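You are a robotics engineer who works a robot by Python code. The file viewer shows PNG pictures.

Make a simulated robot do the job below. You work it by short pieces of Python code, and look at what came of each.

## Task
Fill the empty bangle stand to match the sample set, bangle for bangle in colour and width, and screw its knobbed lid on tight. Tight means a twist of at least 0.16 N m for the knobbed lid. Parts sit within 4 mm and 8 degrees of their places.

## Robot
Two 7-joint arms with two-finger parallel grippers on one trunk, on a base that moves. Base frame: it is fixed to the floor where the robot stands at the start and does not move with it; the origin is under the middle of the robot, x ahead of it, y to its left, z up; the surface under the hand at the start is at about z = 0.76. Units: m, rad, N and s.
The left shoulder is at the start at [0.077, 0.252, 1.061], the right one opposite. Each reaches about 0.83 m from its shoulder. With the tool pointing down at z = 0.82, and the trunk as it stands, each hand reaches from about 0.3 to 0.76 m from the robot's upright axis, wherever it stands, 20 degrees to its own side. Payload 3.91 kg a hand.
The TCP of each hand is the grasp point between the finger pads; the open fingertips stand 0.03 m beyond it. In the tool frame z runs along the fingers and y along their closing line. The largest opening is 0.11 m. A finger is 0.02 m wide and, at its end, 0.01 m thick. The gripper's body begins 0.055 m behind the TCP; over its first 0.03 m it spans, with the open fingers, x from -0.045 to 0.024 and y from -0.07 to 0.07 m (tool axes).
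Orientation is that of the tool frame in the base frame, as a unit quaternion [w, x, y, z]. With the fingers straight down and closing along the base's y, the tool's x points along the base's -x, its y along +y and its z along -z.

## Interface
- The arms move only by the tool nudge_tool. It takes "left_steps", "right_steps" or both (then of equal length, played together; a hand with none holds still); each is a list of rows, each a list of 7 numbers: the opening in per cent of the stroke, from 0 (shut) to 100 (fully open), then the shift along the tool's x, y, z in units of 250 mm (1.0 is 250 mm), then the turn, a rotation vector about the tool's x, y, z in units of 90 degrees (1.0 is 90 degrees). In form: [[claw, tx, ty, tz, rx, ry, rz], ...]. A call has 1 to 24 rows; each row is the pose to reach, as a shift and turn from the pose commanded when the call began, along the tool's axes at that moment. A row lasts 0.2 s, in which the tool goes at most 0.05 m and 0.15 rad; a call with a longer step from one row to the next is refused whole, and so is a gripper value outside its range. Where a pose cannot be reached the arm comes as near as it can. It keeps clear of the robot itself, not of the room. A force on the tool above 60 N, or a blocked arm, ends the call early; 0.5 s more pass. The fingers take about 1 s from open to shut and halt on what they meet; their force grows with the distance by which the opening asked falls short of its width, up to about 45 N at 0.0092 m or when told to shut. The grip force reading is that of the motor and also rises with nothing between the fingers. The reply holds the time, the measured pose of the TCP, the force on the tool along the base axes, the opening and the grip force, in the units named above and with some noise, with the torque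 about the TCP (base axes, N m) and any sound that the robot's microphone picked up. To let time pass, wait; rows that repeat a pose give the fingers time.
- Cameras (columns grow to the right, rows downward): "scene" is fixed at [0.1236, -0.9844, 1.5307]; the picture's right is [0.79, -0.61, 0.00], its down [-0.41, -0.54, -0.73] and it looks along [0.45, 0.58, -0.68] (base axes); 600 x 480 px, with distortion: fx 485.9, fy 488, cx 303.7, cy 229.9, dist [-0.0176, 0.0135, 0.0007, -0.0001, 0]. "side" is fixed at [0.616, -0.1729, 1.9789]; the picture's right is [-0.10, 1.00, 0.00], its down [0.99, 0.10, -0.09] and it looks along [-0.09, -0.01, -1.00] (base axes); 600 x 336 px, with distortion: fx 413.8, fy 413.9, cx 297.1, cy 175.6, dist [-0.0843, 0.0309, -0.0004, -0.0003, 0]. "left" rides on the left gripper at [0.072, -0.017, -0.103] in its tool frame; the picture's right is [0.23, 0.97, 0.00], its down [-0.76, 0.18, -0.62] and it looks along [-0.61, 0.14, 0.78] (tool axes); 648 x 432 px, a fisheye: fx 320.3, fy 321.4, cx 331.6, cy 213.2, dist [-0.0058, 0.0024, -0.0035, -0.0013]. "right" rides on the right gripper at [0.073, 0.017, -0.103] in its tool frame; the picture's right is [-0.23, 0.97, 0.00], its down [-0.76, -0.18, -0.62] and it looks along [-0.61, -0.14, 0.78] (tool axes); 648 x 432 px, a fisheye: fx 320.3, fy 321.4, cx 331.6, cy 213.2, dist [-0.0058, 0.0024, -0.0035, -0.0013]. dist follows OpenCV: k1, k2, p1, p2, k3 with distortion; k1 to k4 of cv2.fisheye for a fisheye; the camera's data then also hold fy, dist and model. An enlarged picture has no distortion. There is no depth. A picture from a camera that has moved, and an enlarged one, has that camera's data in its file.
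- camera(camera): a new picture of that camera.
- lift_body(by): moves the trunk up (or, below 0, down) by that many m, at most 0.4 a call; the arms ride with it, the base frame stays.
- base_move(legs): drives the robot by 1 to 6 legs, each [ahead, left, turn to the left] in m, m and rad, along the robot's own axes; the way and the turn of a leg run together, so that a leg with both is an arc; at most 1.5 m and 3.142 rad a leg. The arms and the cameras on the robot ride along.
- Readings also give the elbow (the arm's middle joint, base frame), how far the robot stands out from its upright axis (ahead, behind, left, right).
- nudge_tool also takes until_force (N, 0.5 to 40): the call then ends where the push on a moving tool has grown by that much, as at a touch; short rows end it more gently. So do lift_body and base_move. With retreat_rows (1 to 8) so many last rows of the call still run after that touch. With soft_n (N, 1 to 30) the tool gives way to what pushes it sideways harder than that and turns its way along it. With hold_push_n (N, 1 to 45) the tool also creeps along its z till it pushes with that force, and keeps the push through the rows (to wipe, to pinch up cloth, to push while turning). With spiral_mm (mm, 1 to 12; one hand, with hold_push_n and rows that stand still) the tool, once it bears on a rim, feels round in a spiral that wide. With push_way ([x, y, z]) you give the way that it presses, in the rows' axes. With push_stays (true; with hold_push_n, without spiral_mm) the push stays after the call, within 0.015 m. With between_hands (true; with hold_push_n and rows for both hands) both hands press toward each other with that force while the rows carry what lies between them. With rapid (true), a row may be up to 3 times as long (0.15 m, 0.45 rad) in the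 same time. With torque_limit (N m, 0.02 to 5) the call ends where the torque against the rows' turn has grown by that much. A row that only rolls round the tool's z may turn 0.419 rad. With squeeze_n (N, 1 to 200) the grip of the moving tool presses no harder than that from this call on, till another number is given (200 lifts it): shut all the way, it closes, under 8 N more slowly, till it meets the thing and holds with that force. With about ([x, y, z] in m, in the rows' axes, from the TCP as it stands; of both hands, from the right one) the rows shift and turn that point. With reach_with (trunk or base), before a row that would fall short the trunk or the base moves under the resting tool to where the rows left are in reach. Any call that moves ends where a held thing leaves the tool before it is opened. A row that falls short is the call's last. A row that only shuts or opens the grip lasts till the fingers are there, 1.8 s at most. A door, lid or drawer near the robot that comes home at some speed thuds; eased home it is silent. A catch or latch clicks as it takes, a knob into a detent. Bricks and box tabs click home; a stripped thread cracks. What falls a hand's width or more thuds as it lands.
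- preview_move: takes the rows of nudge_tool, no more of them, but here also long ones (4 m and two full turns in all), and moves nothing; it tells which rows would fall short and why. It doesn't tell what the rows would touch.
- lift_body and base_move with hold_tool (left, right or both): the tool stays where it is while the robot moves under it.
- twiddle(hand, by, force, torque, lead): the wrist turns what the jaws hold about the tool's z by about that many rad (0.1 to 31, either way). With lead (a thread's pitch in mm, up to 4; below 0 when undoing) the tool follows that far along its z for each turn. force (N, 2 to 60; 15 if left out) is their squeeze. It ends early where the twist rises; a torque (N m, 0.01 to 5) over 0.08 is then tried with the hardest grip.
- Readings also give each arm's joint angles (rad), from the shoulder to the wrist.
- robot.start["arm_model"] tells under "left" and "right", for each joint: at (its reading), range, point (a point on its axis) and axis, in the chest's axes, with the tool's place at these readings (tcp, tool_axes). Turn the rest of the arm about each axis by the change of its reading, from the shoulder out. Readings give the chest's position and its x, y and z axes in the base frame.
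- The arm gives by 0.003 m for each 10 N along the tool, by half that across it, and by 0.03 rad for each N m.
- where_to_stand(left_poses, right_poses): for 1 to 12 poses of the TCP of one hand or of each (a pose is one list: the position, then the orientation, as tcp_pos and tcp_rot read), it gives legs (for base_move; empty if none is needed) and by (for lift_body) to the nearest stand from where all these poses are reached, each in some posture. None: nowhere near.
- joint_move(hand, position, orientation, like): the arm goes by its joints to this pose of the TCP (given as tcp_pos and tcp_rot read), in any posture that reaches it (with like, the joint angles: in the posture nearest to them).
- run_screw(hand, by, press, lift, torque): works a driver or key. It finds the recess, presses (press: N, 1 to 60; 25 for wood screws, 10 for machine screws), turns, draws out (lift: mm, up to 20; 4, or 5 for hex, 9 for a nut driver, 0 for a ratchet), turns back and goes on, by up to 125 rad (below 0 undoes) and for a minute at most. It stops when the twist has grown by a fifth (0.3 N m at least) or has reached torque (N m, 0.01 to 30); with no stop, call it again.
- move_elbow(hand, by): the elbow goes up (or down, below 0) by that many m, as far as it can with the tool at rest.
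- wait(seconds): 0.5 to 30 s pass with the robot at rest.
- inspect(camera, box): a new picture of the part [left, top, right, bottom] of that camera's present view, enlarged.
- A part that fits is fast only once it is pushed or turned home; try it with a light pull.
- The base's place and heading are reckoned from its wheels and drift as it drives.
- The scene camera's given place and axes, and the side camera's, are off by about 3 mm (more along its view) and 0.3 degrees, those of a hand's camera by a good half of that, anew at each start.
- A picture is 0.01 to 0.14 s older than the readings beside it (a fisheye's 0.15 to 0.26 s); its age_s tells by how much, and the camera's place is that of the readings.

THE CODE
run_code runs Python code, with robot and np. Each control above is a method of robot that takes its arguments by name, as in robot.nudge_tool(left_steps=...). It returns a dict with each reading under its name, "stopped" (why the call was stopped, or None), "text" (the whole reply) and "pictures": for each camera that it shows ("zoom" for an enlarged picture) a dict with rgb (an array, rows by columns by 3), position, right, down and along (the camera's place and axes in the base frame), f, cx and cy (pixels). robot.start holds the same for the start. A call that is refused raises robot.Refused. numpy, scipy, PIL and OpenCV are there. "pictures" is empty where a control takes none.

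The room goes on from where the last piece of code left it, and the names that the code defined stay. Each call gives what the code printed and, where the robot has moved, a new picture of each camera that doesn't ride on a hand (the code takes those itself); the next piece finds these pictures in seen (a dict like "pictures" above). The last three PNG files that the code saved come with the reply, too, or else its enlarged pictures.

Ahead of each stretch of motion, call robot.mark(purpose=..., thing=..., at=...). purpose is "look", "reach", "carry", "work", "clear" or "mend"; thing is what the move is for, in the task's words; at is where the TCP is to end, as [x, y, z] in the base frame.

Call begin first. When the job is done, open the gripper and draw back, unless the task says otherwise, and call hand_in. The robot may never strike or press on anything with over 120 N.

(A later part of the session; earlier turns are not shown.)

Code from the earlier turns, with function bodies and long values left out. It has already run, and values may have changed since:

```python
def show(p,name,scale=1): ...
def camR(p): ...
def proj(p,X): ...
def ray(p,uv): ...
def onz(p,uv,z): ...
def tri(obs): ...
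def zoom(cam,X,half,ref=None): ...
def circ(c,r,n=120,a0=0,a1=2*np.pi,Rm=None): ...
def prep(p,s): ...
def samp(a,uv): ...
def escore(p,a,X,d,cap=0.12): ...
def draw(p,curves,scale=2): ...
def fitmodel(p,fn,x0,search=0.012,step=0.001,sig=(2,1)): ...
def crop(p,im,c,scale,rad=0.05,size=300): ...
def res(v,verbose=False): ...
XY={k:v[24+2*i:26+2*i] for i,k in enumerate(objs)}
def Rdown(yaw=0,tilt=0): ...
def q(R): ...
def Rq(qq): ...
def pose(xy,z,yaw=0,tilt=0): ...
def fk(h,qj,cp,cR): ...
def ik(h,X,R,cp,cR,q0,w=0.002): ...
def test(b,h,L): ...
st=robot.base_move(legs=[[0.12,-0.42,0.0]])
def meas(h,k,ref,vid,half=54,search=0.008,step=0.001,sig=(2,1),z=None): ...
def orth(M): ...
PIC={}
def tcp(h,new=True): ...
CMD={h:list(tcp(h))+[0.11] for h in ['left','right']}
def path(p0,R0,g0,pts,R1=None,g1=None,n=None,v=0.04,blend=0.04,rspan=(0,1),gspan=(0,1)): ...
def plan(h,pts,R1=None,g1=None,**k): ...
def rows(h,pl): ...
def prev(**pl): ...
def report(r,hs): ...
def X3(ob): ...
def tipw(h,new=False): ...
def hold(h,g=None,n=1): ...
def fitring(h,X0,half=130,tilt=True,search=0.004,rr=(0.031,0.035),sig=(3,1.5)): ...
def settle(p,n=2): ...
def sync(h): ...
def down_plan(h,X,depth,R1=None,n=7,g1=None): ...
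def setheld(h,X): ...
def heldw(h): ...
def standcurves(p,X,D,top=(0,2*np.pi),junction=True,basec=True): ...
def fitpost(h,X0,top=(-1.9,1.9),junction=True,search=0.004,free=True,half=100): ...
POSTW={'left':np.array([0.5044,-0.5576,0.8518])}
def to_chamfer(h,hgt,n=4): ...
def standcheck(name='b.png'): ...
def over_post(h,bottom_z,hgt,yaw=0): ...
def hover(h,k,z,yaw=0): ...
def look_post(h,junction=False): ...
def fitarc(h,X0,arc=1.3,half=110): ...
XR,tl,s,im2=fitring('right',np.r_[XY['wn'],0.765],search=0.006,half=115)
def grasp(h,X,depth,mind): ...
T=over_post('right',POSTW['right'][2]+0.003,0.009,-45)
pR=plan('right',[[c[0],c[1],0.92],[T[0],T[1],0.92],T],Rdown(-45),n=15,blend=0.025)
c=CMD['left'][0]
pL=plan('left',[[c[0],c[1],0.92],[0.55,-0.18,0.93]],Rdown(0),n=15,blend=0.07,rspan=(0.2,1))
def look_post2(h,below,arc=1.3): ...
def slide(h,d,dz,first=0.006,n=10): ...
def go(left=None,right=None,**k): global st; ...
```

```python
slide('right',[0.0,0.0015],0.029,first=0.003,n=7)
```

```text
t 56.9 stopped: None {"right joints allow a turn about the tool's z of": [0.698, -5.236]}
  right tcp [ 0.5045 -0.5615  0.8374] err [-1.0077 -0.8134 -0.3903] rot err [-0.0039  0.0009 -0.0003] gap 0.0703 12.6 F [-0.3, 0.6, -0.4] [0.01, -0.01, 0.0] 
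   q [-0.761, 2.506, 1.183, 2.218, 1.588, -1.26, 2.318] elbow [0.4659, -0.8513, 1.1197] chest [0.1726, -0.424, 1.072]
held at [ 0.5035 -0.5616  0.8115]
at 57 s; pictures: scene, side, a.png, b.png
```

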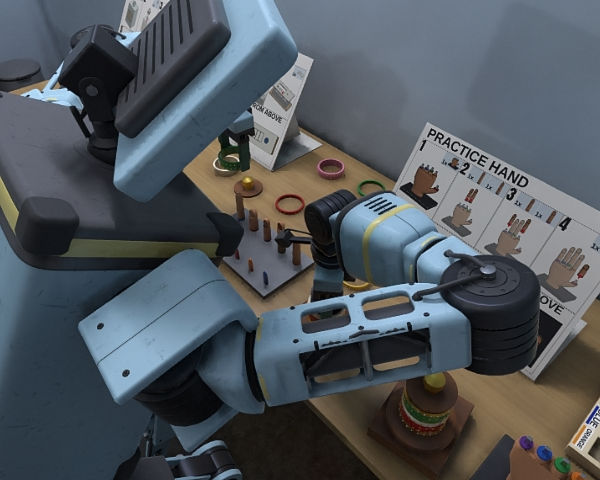

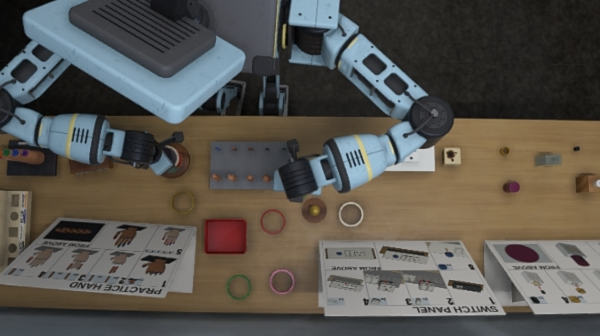

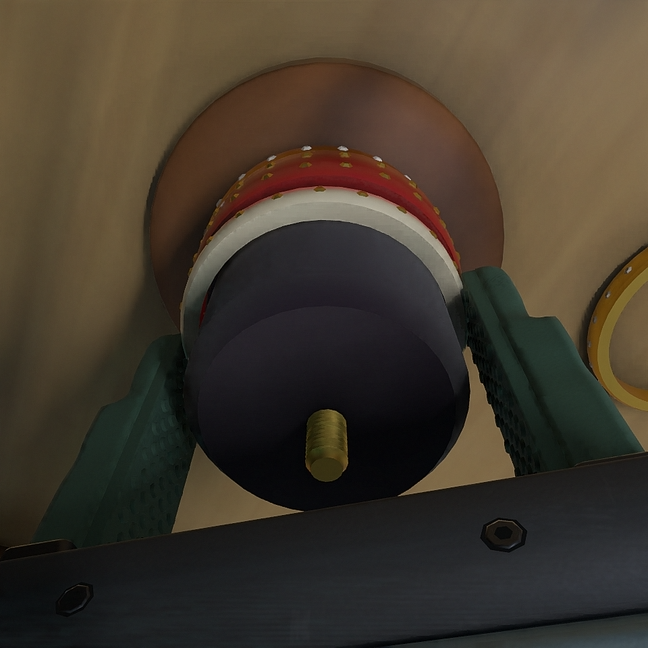

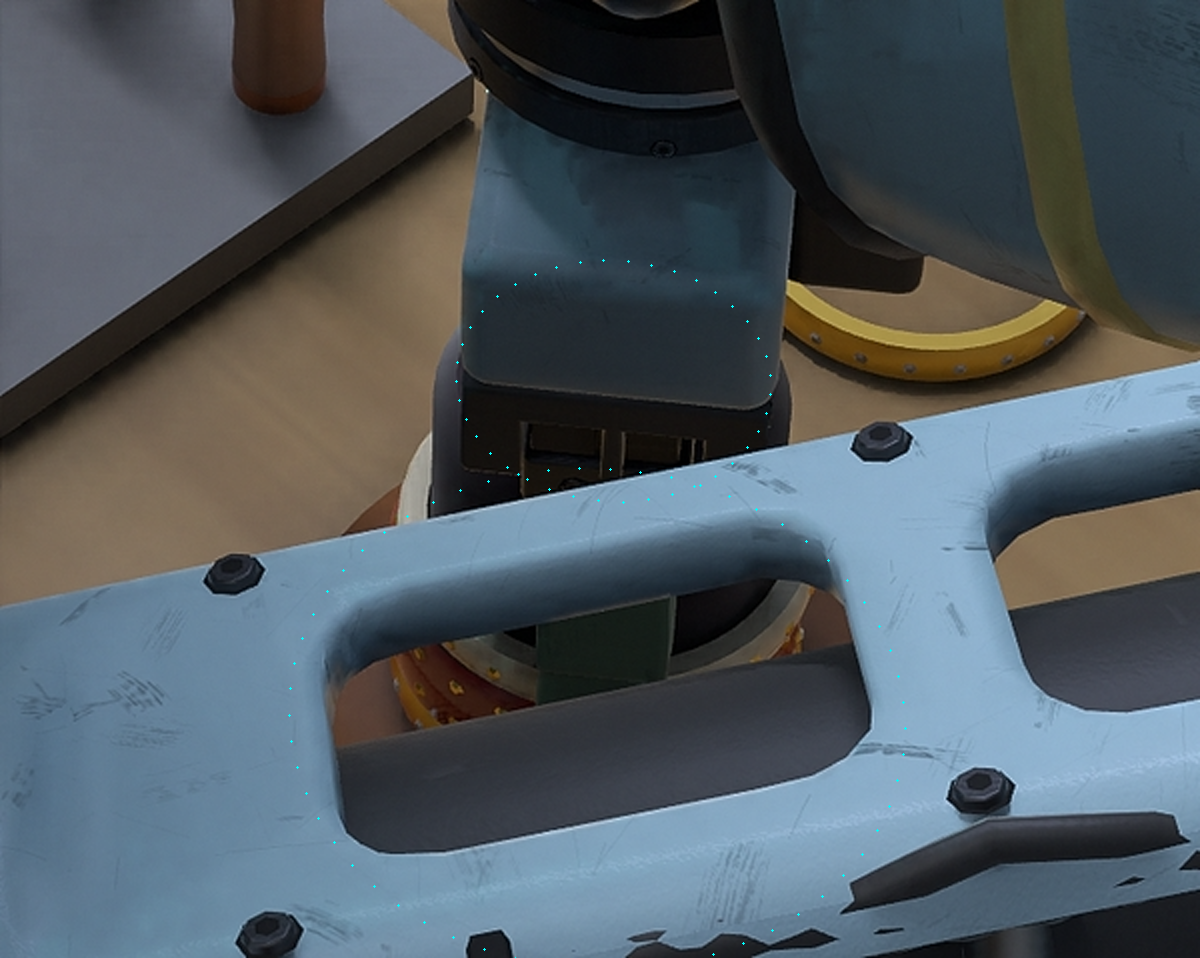

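```python
robot.mark(purpose='clear',thing='narrow white bangle',at=[0.62,-0.755,0.93])
sync('right'); go(right=hold('right',0.092))
sync('right'); tcp('left'); sync('left'); c=CMD['right'][0]
pR=settle(plan('right',[[c[0],c[1],0.93],[0.62,-0.755,0.93]],Rdown(0),n=12,blend=0.03,rspan=(0.25,1)),8)
T=over_post('left',POSTW['left'][2]+0.003,0.02); print(T)
pL=hold('left',n=4)+settle(plan('left',[[T[0],T[1],0.925],T],Rdown(0),n=14,blend=0.03))
prev(left=pL,right=pR)
robot.mark(purpose='carry',thing='wide green bangle',at=[float(T[0]),float(T[1]),0.846])
go(left=pL,right=pR)
X,XP=look_post2('left',0.038,1.2); standcheck();
```

```text
t 57.4 stopped: None {'left_mean force': [0.11, 0.1, -0.1], 'right_mean force': [0.5, 0.27, 0.09], "right joints allow a turn about the tool's z of": [0.698, -5.236]}
  right tcp [ 0.5045 -0.5616  0.8373] err [-0.0116 -0.1059 -0.1008] rot err [-0.0001  0.0002  0.0001] gap 0.0922 0.1 F [0.5, 0.6, -0.5] [0.01, -0.01, -0.02] 
   q [-0.761, 2.506, 1.183, 2.218, 1.588, -1.26, 2.318] elbow [0.4659, -0.8513, 1.1197] chest [0.1726, -0.424, 1.072]
[ 0.5067 -0.5592  0.8852]
every row is in reach
t 61.5 stopped: None {'left_mean force': [0.02, -0.18, -0.05], 'right_mean force': [-0.29, -0.22, -0.2], "left joints allow a turn about the tool's z of": [1.571, -4.189], "right joints allow a turn about the tool's z of": [2.269, -3.665]}
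  left tcp [ 0.5068 -0.5609  0.8853] err [ 0.091  -1.6888  0.1113] rot err [ 0.0002 -0.0019  0.0009] gap 0.07 12.3 F [-0.3, 0.0, 0.3] [0.02, 0.0, -0.03] 
   q [2.227, -0.145, -1.623, 1.55, -1.478, 1.508, -1.442] elbow [0.5128, -0.2527, 1.0917] chest [0.1721, -0.4241, 1.0743]
  right tcp [ 0.6187 -0.7567  0.9299] err [-1.3498 -1.7079 -0.1223] rot err [-0.0024 -0.0033 -0.005 ] gap 0.0922 0.0 F [-0.6, 0.0, 0.0] [0.0, 0.01, -0.02] 
   q [-0.656, 2.126, 1.283, 1.812, 1.749, -1.541, 0.764] elbow [0.3777, -0.9443, 1.1255] chest [0.1721, -0.4241, 1.0743]
ring [ 0.5046 -0.5605  0.8746] [-0.0038  0.0082] 0.19401802948707278 [0.0003 0.0001 0.0168]
below [ 0.5044 -0.5593  0.8159] 0.18922156550658692 -> post z 0.8524243143968455
post free [ 0.5046 -0.5582  0.8517] 0.22040073579909233
post [ 0.5047 -0.5582  0.8515] 0.220599270845487 d [ 0.0001  0.0022 -0.0231]
at 62 s; pictures: scene, side, a.png, b.png
```

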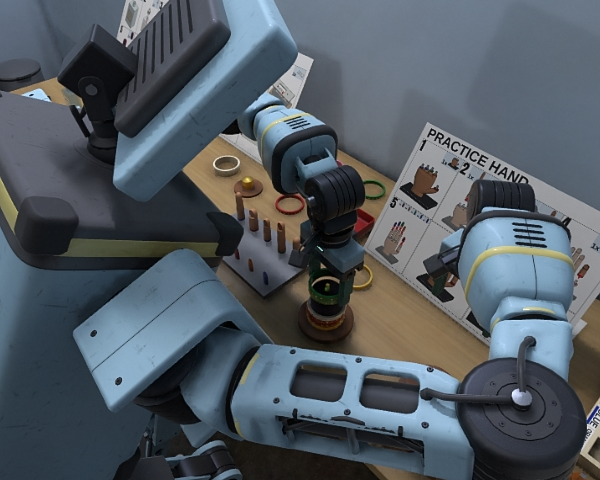

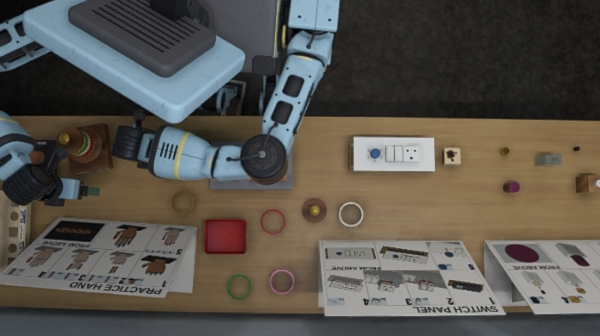

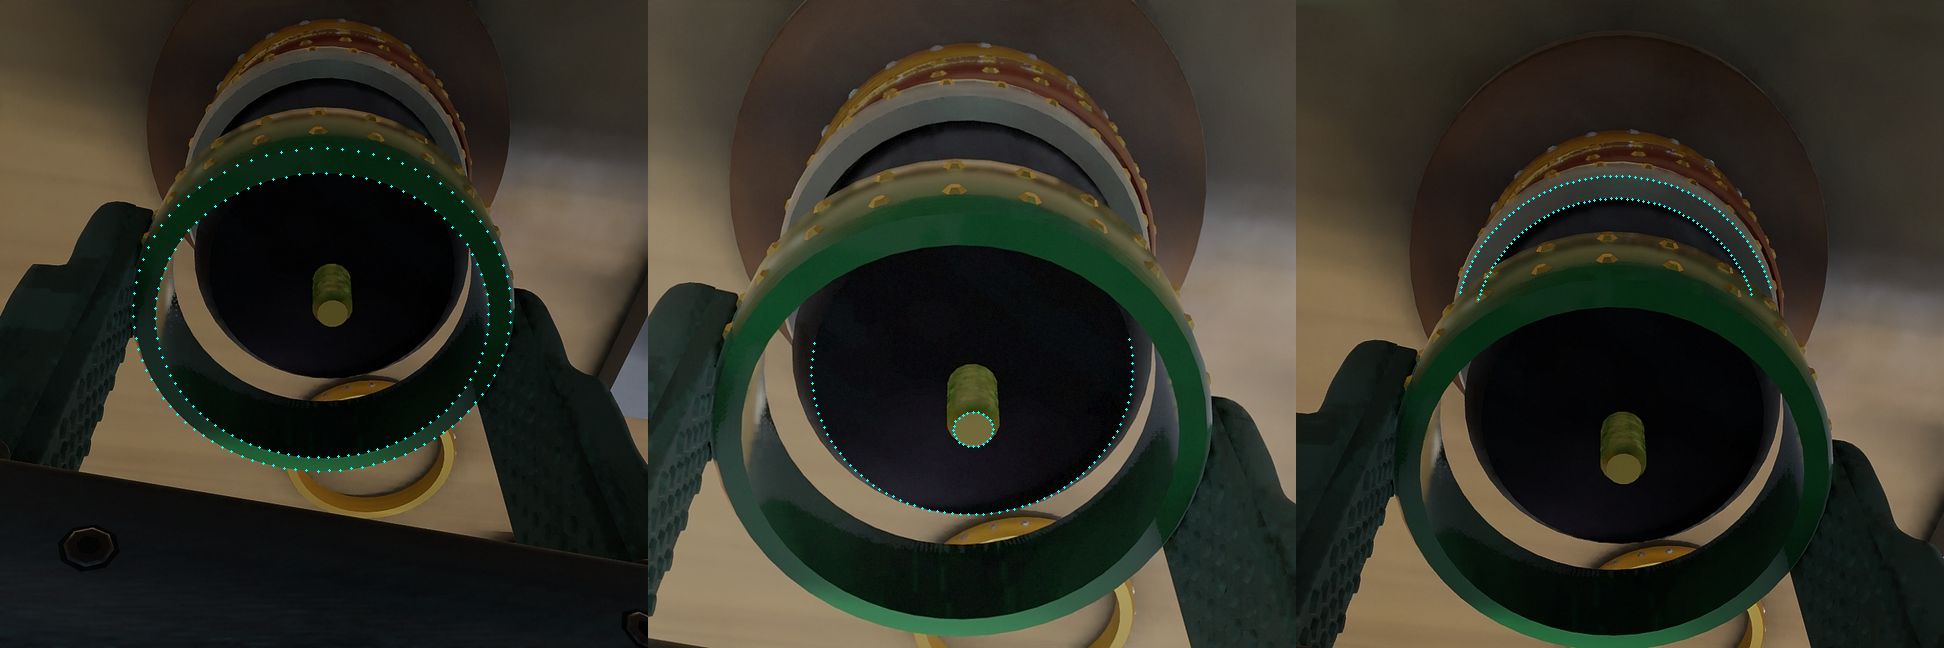

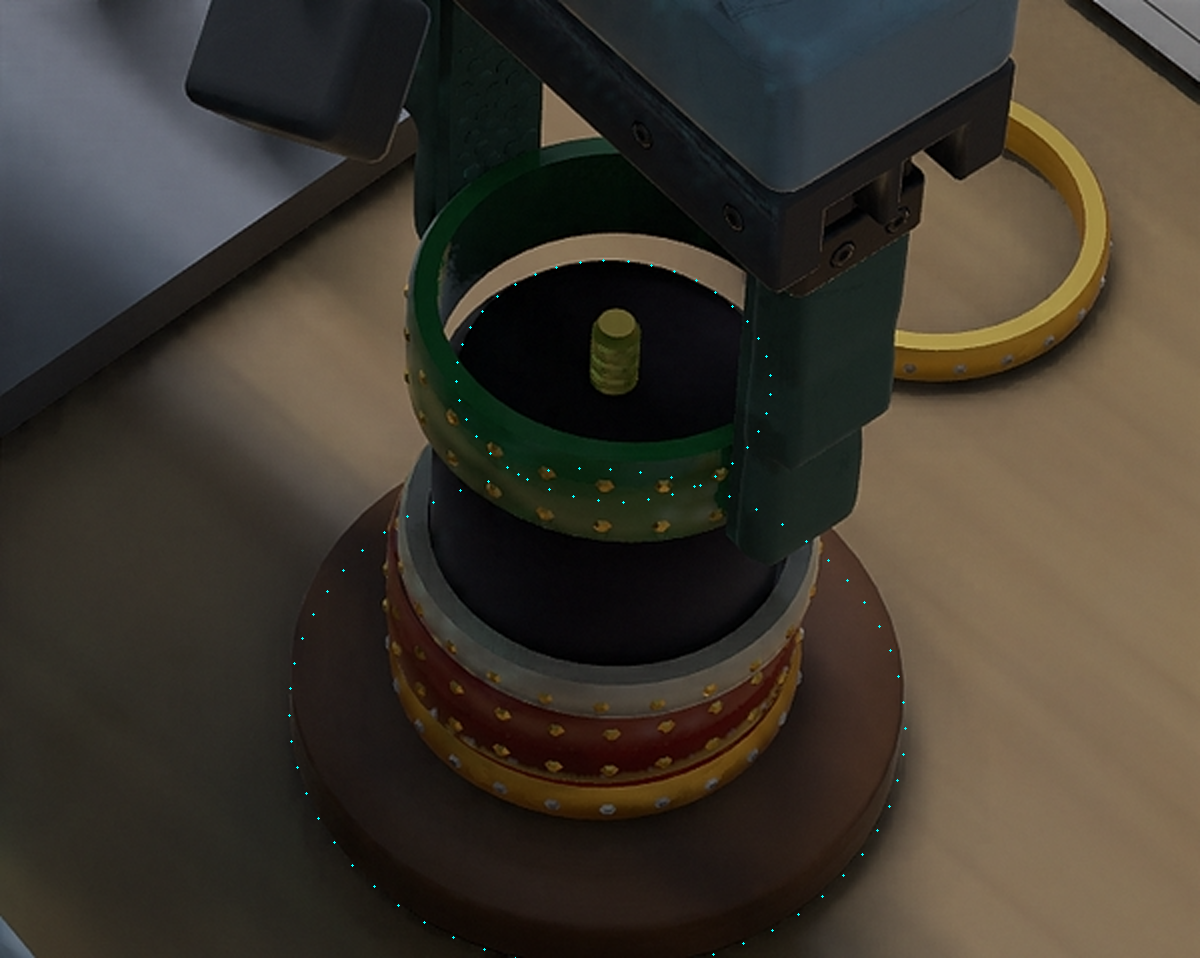

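```python
Xy,tl,s,im=fitring('left',np.r_[XY['y1'],0.769],half=70,tilt=False); print('y1',Xy,s)
slide('left',[0.0002,0.002],0.0388,first=0.005,n=8)
```

```text
y1 [ 0.6261 -0.5104  0.7679] 0.11953970784620788
t 63.8 stopped: None {"left joints allow a turn about the tool's z of": [1.571, -4.363]}
  left tcp [ 0.5059 -0.5576  0.8479] err [-1.0753  1.2615  1.3405] rot err [-0.001   0.0006  0.0009] gap 0.07 12.7 F [-0.3, -0.2, 0.2] [-0.01, 0.02, 0.0] 
   q [2.169, -0.141, -1.681, 1.56, -1.536, 1.457, -1.435] elbow [0.5133, -0.2506, 1.0713] chest [0.1721, -0.4241, 1.0743]
held at [ 0.5037 -0.5572  0.8371]
at 64 s; pictures: scene, side, a.png, b.png
```

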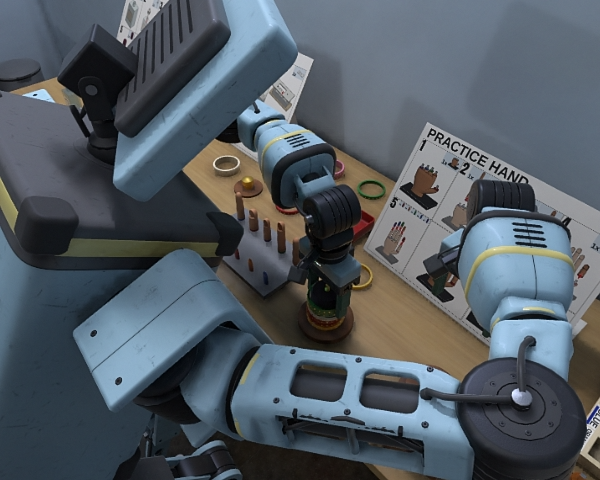

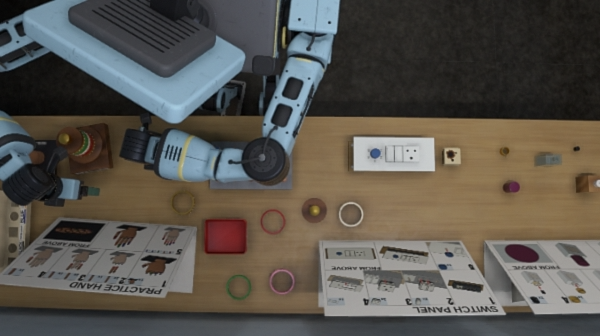

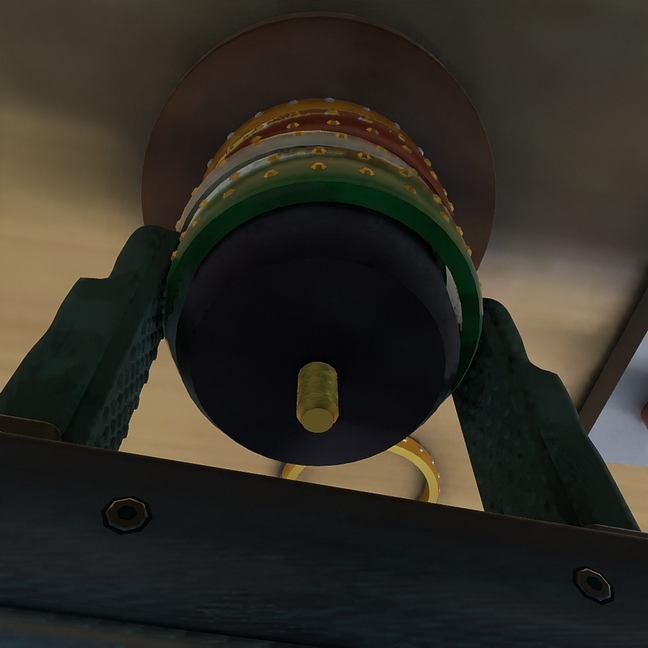

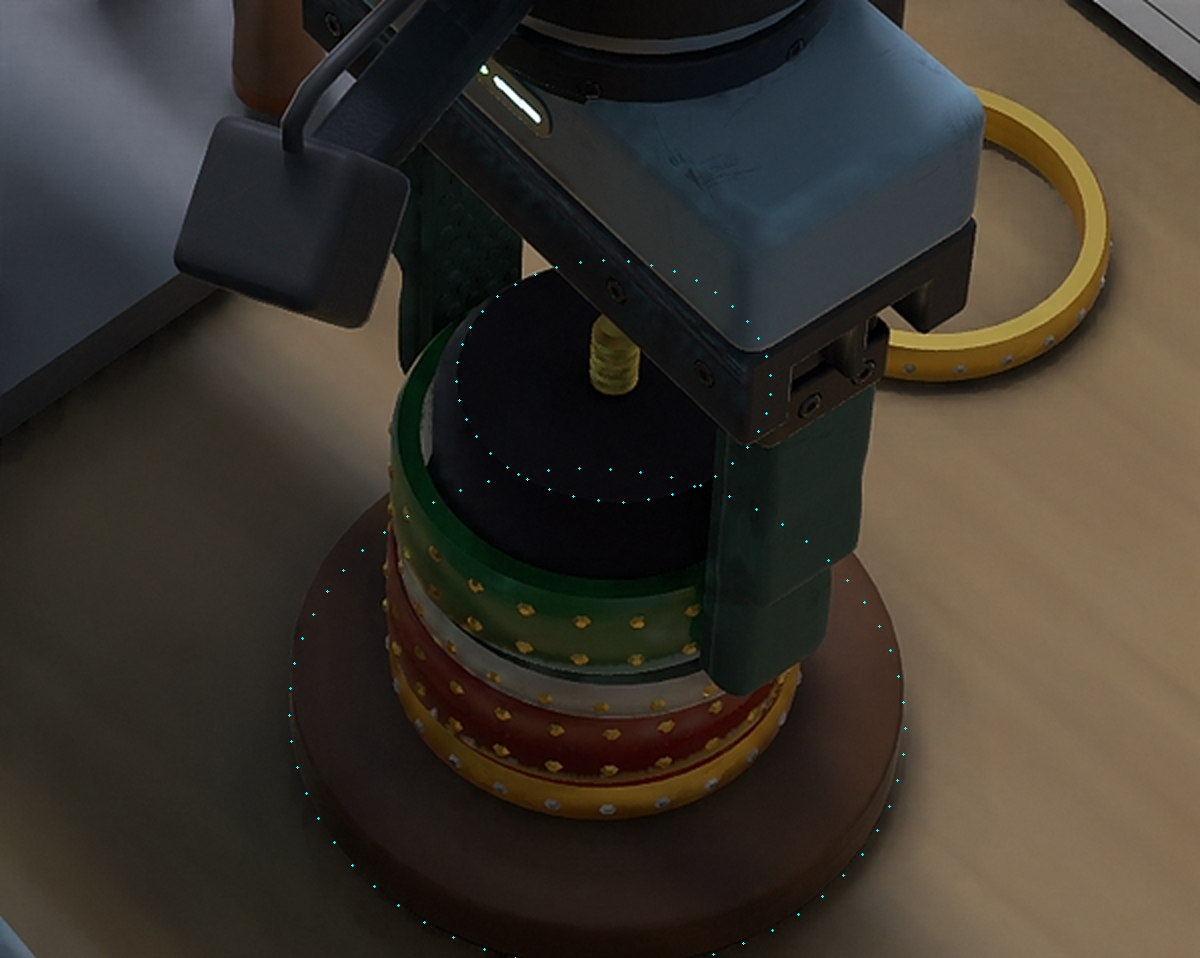

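```python
XY['y1']=np.array([0.6258,-0.5104]); h='left'
robot.mark(purpose='clear',thing='wide green bangle',at=[0.506,-0.558,0.915])
sync(h); go(left=hold(h,0.093))
sync(h); c=CMD[h][0]
pL=plan(h,[[c[0],c[1],0.915],hover(h,'y1',0.915),hover(h,'y1',0.825)],Rdown(0),n=14,blend=0.035)
prev(left=pL+plan(h,[hover(h,'y1',0.79)],Rdown(0),n=2)[-1:])
robot.mark(purpose='reach',thing='narrow yellow bangle',at=[*map(float,hover(h,'y1',0.79))])
go(left=settle(pL))
XL,tl,s,im=fitring(h,np.r_[XY['y1'],0.769],search=0.006,half=115); print(XL,tl,s,XL-tipw(h)); show(im,'c.png'); standcheck()
if s>0.15 and abs(XL-tipw(h))[:2].max()<0.006: print(grasp(h,XL,0.0062,0.0042))
```

```text
t 64.4 stopped: None {'left_mean force': [0.32, 0.25, -0.15], 'right_mean force': [0.14, 0.27, 0.1], "left joints allow a turn about the tool's z of": [1.571, -4.363]}
  left tcp [ 0.506  -0.5575  0.8478] err [ 0.0954  0.1031 -0.1027] rot err [-0.0001  0.      0.0002] gap 0.093 0.1 F [-0.5, 0.6, -0.2] [-0.02, 0.0, 0.0] 
   q [2.169, -0.141, -1.681, 1.56, -1.536, 1.457, -1.436] elbow [0.5133, -0.2506, 1.0713] chest [0.1721, -0.4241, 1.0743]
every row is in reach
t 67.7 stopped: None {'left_mean force': [-0.3, -0.4, 0.03], 'right_mean force': [-0.01, 0.14, -0.08], "left joints allow a turn about the tool's z of": [1.047, -4.887]}
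  left tcp [ 0.6292 -0.5118  0.8233] err [ 0.9501 -1.0877 -1.6699] rot err [ 0.0013 -0.0029  0.0035] gap 0.093 0.1 F [0.5, 0.1, 0.1] [-0.01, -0.02, 0.02] 
   q [2.098, -0.054, -1.682, 1.253, -1.573, 1.456, -1.824] elbow [0.523, -0.2235, 1.0489] chest [0.1721, -0.424, 1.0743]
[ 0.6262 -0.5113  0.7686] [0.0008 0.0056] 0.18910568783432022 [-0.0006  0.0002 -0.0271]
t 69.5 stopped: None {"left joints allow a turn about the tool's z of": [1.047, -4.887]}
  left tcp [ 0.6284 -0.5107  0.7909] err [-0.2637  0.9997  0.8884] rot err [-0.0001 -0.0008 -0.0019] gap 0.0927 0.0 F [-0.4, -0.1, 3.2] [0.08, 0.0, 0.06] 
   q [2.058, -0.065, -1.733, 1.229, -1.592, 1.398, -1.831] elbow [0.5211, -0.226, 1.0315] chest [0.172, -0.424, 1.0747]
[ 0.6252 -0.511   0.7669] [0.0013 0.004 ] 0.18867433263963837 [-0.0008 -0.0007  0.0036]
False
at 70 s; pictures: scene, side, c.png, b.png, a.png
```

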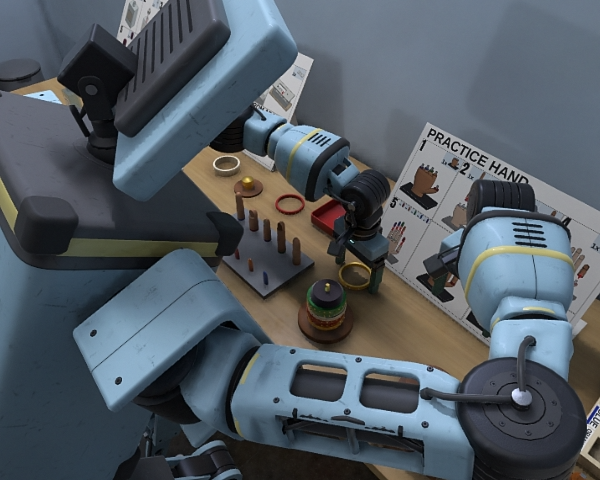

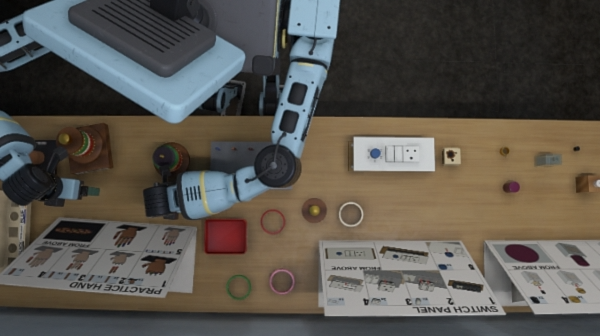

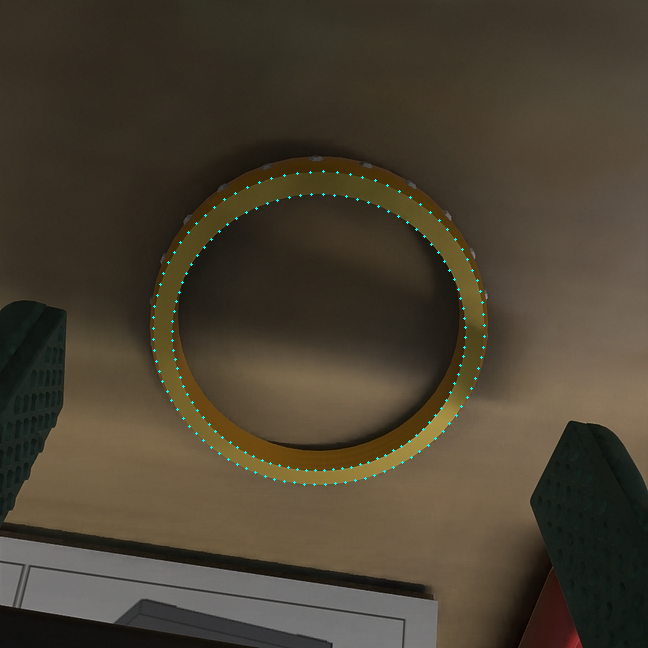

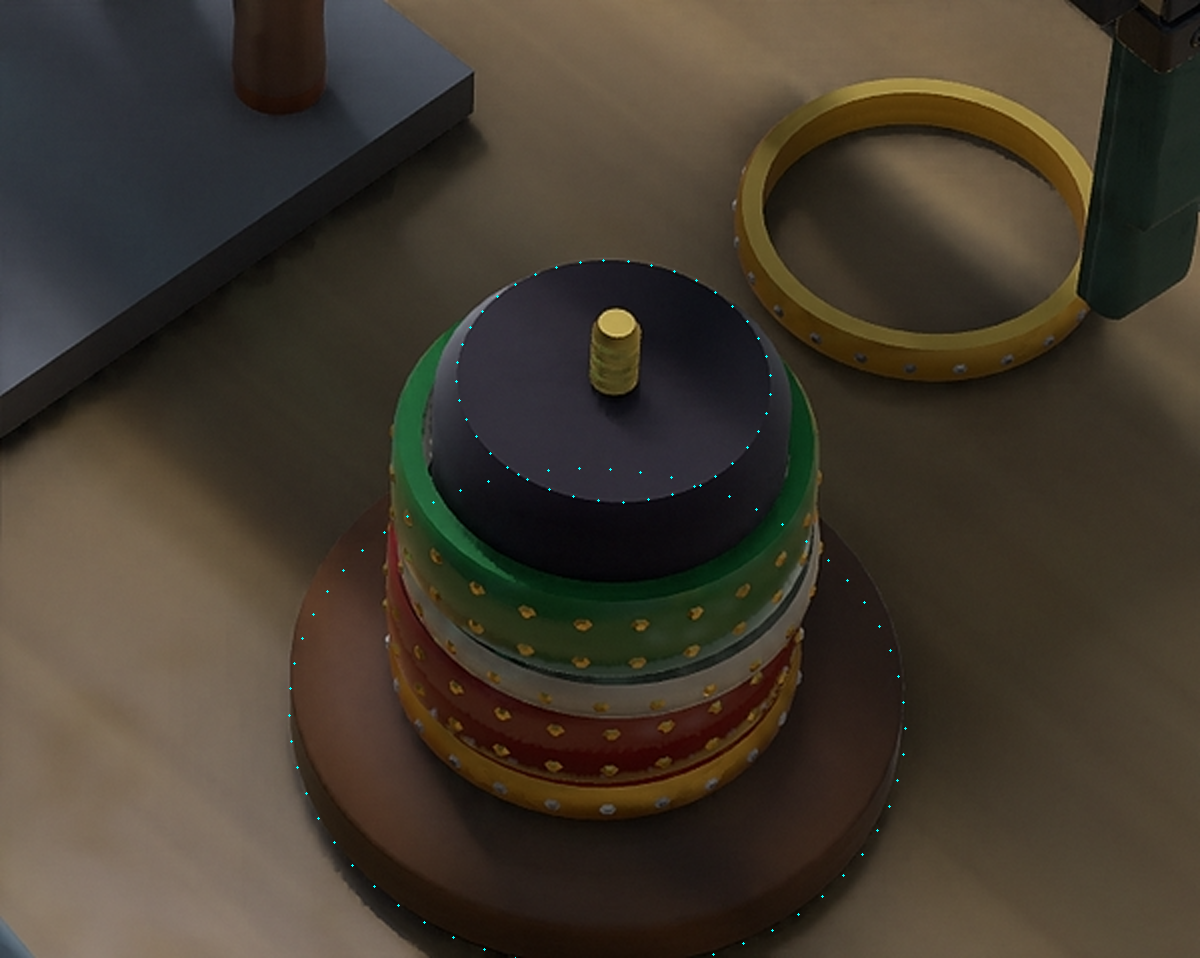

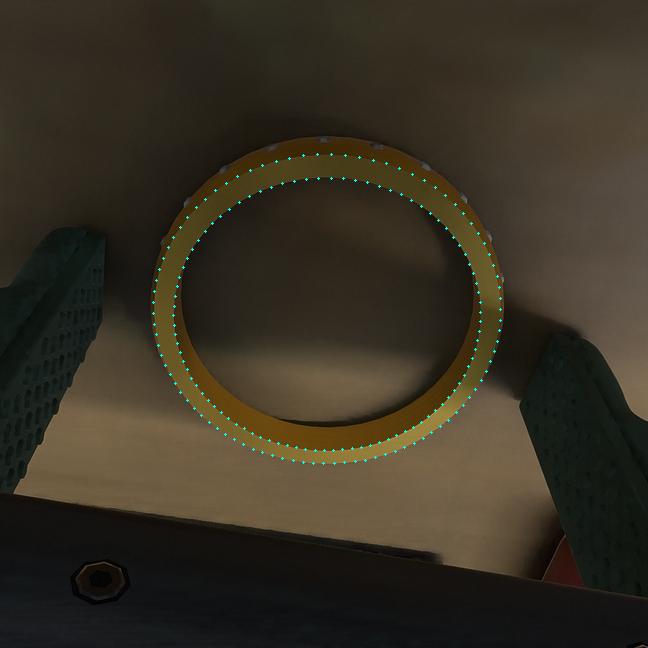

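```python
h='left'; sync(h); go(left=hold(h,0.0))
X,tl,s,im=fitring(h,XL,search=0.003); print(X,tl,s,X-tipw(h)); setheld(h,X)
if s>0.15 and 0.068<st['left_finger_gap']<0.073 and abs(tl).max()<0.04:
    sync(h); c=CMD[h][0]; T=over_post(h,POSTW[h][2]+0.003,0.009)
    robot.mark(purpose='carry',thing='narrow yellow bangle',at=[float(T[0]),float(T[1]),0.867])
    go(left=settle(plan(h,[[c[0],c[1],0.92],[T[0],T[1],0.92],T],Rdown(0),n=15,blend=0.025)))
    X,XP=look_post2(h,0.058,1.0); standcheck()
```

```text
t 71.5 stopped: None {'left_mean force': [0.14, 0.24, 3.0], 'right_mean force': [0.09, -0.05, 0.07], "left joints allow a turn about the tool's z of": [1.047, -4.887]}
  left tcp [ 0.6282 -0.5105  0.7912] err [-0.161   0.1581  0.338 ] rot err [-0.0001  0.0036 -0.0005] gap 0.0713 12.8 F [1.1, 0.1, 2.9] [-0.02, 0.02, -0.03] 
   q [2.058, -0.065, -1.731, 1.227, -1.59, 1.4, -1.833] elbow [0.5211, -0.226, 1.0315] chest [0.1719, -0.424, 1.0747]
[ 0.625  -0.5099  0.7692] [0.0017 0.004 ] 0.1808495376184851 [-0.0007  0.0003  0.0056]
t 75.0 stopped: None {'left_mean force': [0.08, 0.12, -0.21], 'right_mean force': [0.38, 0.54, -0.31], "left joints allow a turn about the tool's z of": [1.571, -4.363]}
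  left tcp [ 0.5061 -0.5602  0.8836] err [-1.6134 -0.9256 -1.9544] rot err [ 0.0016 -0.0007  0.0002] gap 0.0713 12.7 F [0.1, 0.3, -0.8] [0.02, -0.02, 0.02] 
   q [2.236, -0.143, -1.627, 1.553, -1.47, 1.503, -1.442] elbow [0.5144, -0.2521, 1.0917] chest [0.1731, -0.4242, 1.0706]
ring [ 0.5029 -0.5596  0.8617] [-0.0016  0.0087] 0.18267567526302364 [-0.0007  0.0002  0.0057]
below [ 0.5017 -0.5603  0.8391] 0.1286544442826863 -> post z 0.8556225120553522
post free [ 0.5042 -0.5585  0.8509] 0.21173990427167533
post [ 0.5038 -0.5586  0.8515] 0.20922929191528486 d [ 0.0009  0.001  -0.0102]
at 75 s; pictures: scene, side, a.png, b.png
```

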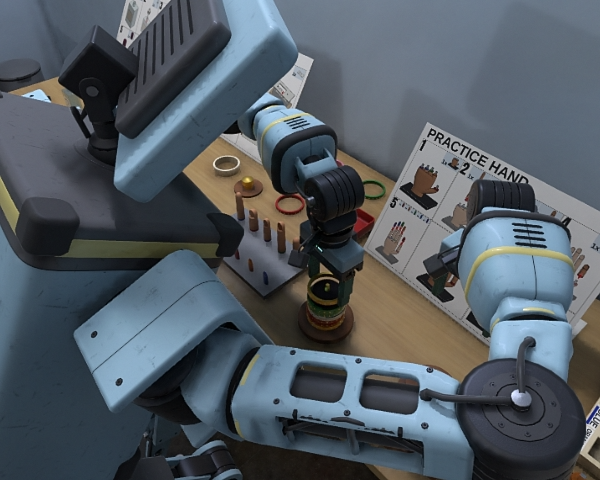

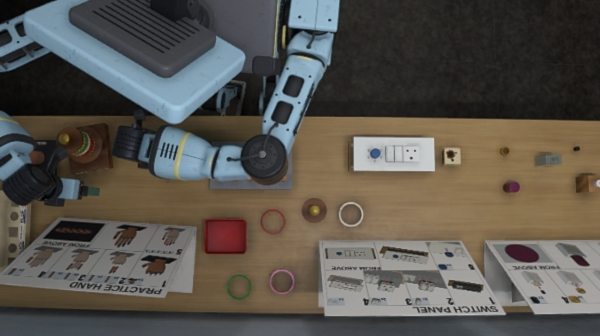

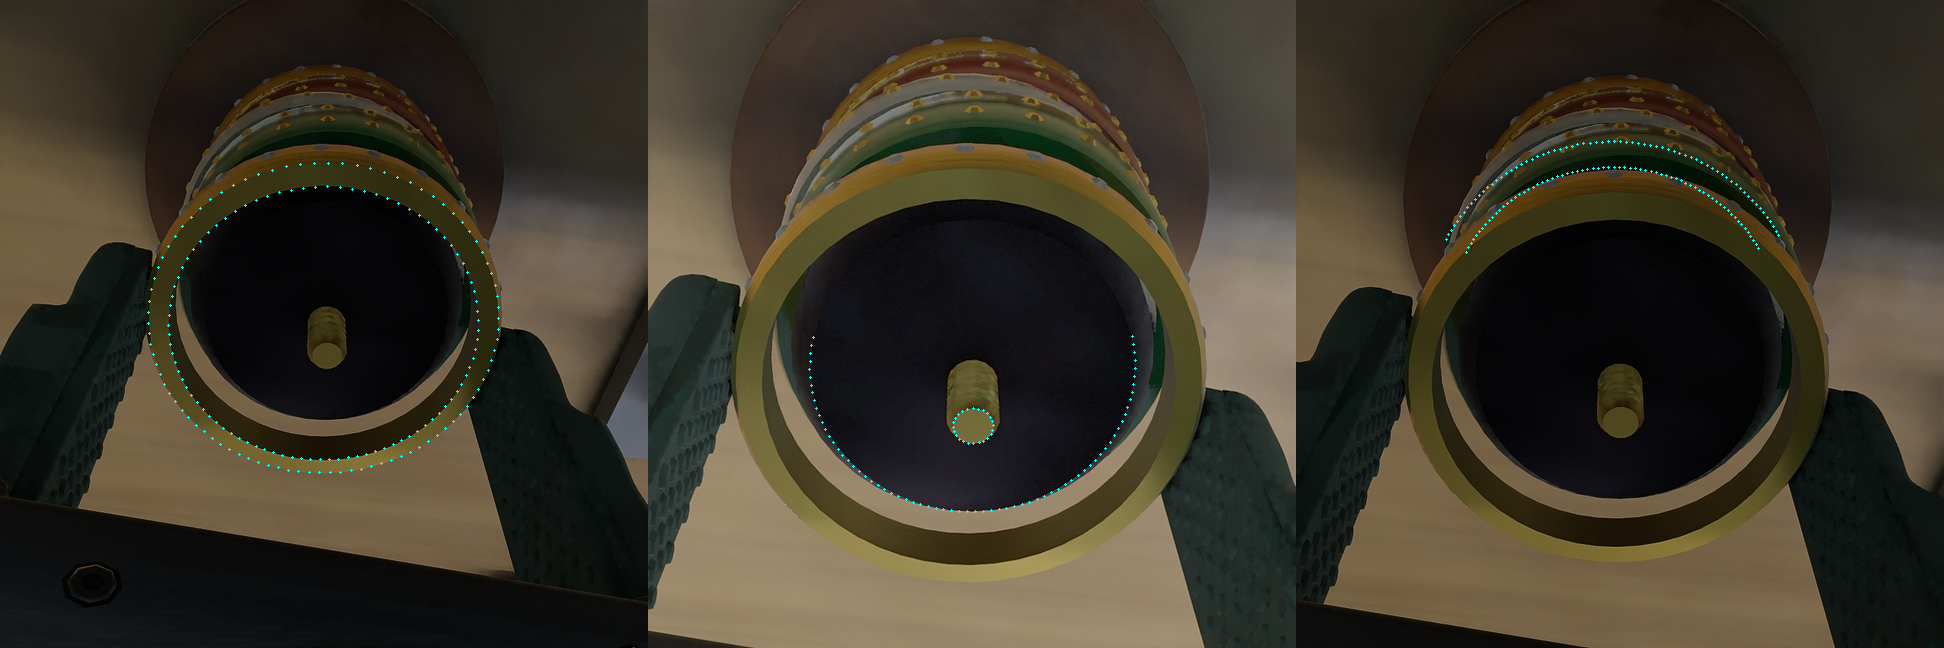

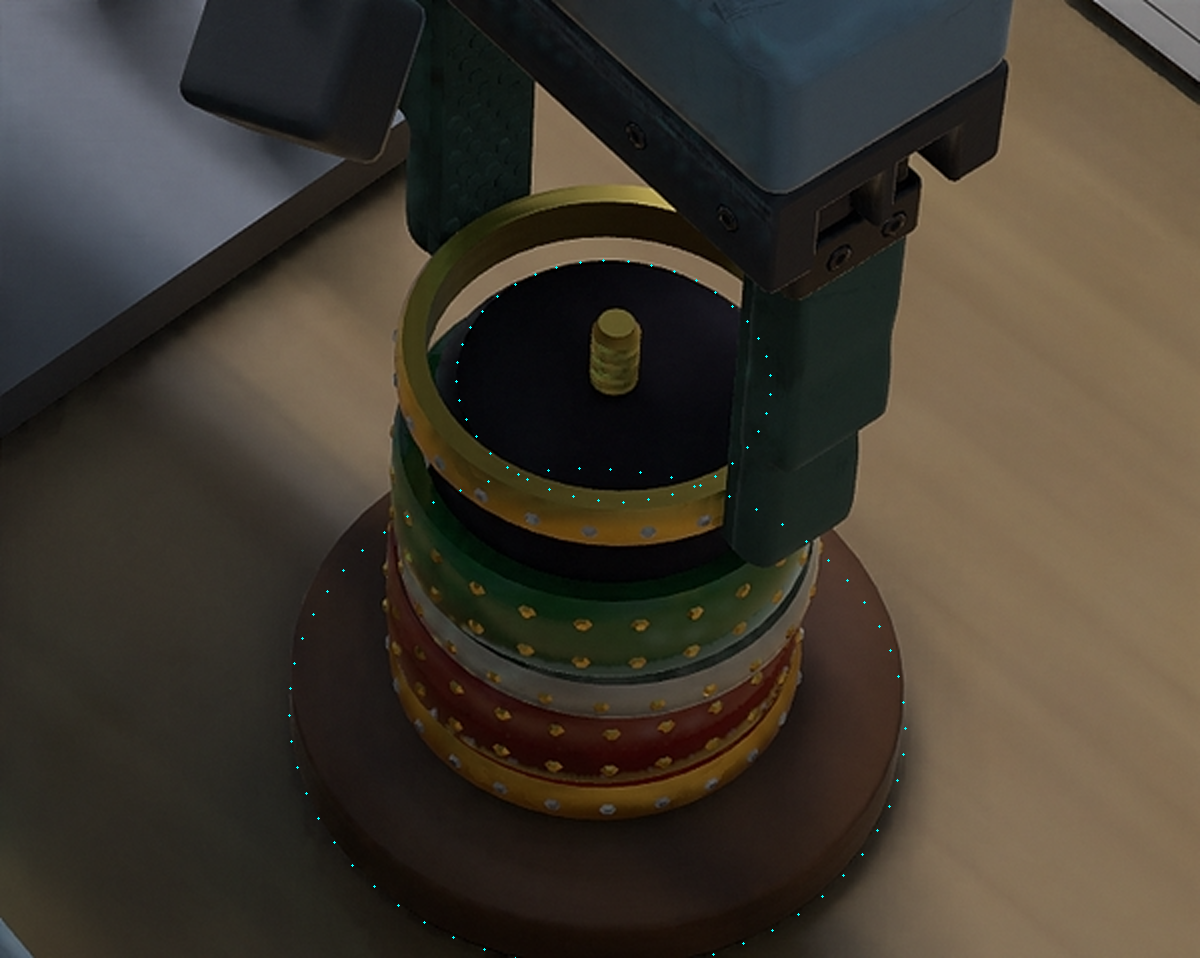

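```python
def fitbase(h,X0,arc=1.75,rb=0.054,free=True,half=120):
    p=zoom(h,X0,half,PIC[h]); o=np.array(p['position']); az=np.arctan2(*(X0-o)[[1,0]])
    def cen(x):
        X=np.array([x[0],x[1],X0[2]]); return X+(X-o)/np.linalg.norm(X-o)*(x[2]*3 if free else 0)
    fn=lambda x:[circ(cen(x),rb,120,az+np.pi-arc,az+np.pi+arc)]
    x,s=fitmodel(p,fn,[X0[0],X0[1]]+([0] if free else []),search=0.004,step=0.0007,sig=(2.5,1.2))
    return cen(x),s,draw(p,fn(x),1)
ims=[]
for rb in (0.0535,0.054,0.055):
    Xb,s,im=fitbase('left',np.array([0.504,-0.5585,0.776]),rb=rb); print(rb,Xb,s); ims.append(im)
show(np.hstack(ims[1:]),'c.png')
REF=dict(pic=PIC['left'],post=np.array([0.504,-0.55855,0.8512]))
slide('left',[0.001,0.0008],0.0163,first=0.004,n=5)
```

```text
0.0535 [ 0.5033 -0.5585  0.7724] 0.06847895670527815
0.054 [ 0.504  -0.5583  0.7705] 0.06833845959621294
0.055 [ 0.5053 -0.558   0.7664] 0.06851614658867013
t 76.4 stopped: None {"left joints allow a turn about the tool's z of": [1.396, -4.363]}
  left tcp [ 0.5079 -0.5578  0.868 ] err [0.8225 1.6419 0.6986] rot err [-0.0009  0.0012  0.0033] gap 0.0713 12.9 F [-0.3, 0.0, -1.1] [-0.01, 0.04, -0.01] 
   q [2.21, -0.138, -1.653, 1.555, -1.496, 1.482, -1.445] elbow [0.5153, -0.2536, 1.0836] chest [0.173, -0.4242, 1.0706]
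held at [ 0.5047 -0.5572  0.8461]
at 76 s; pictures: scene, side, c.png, a.png, b.png
```

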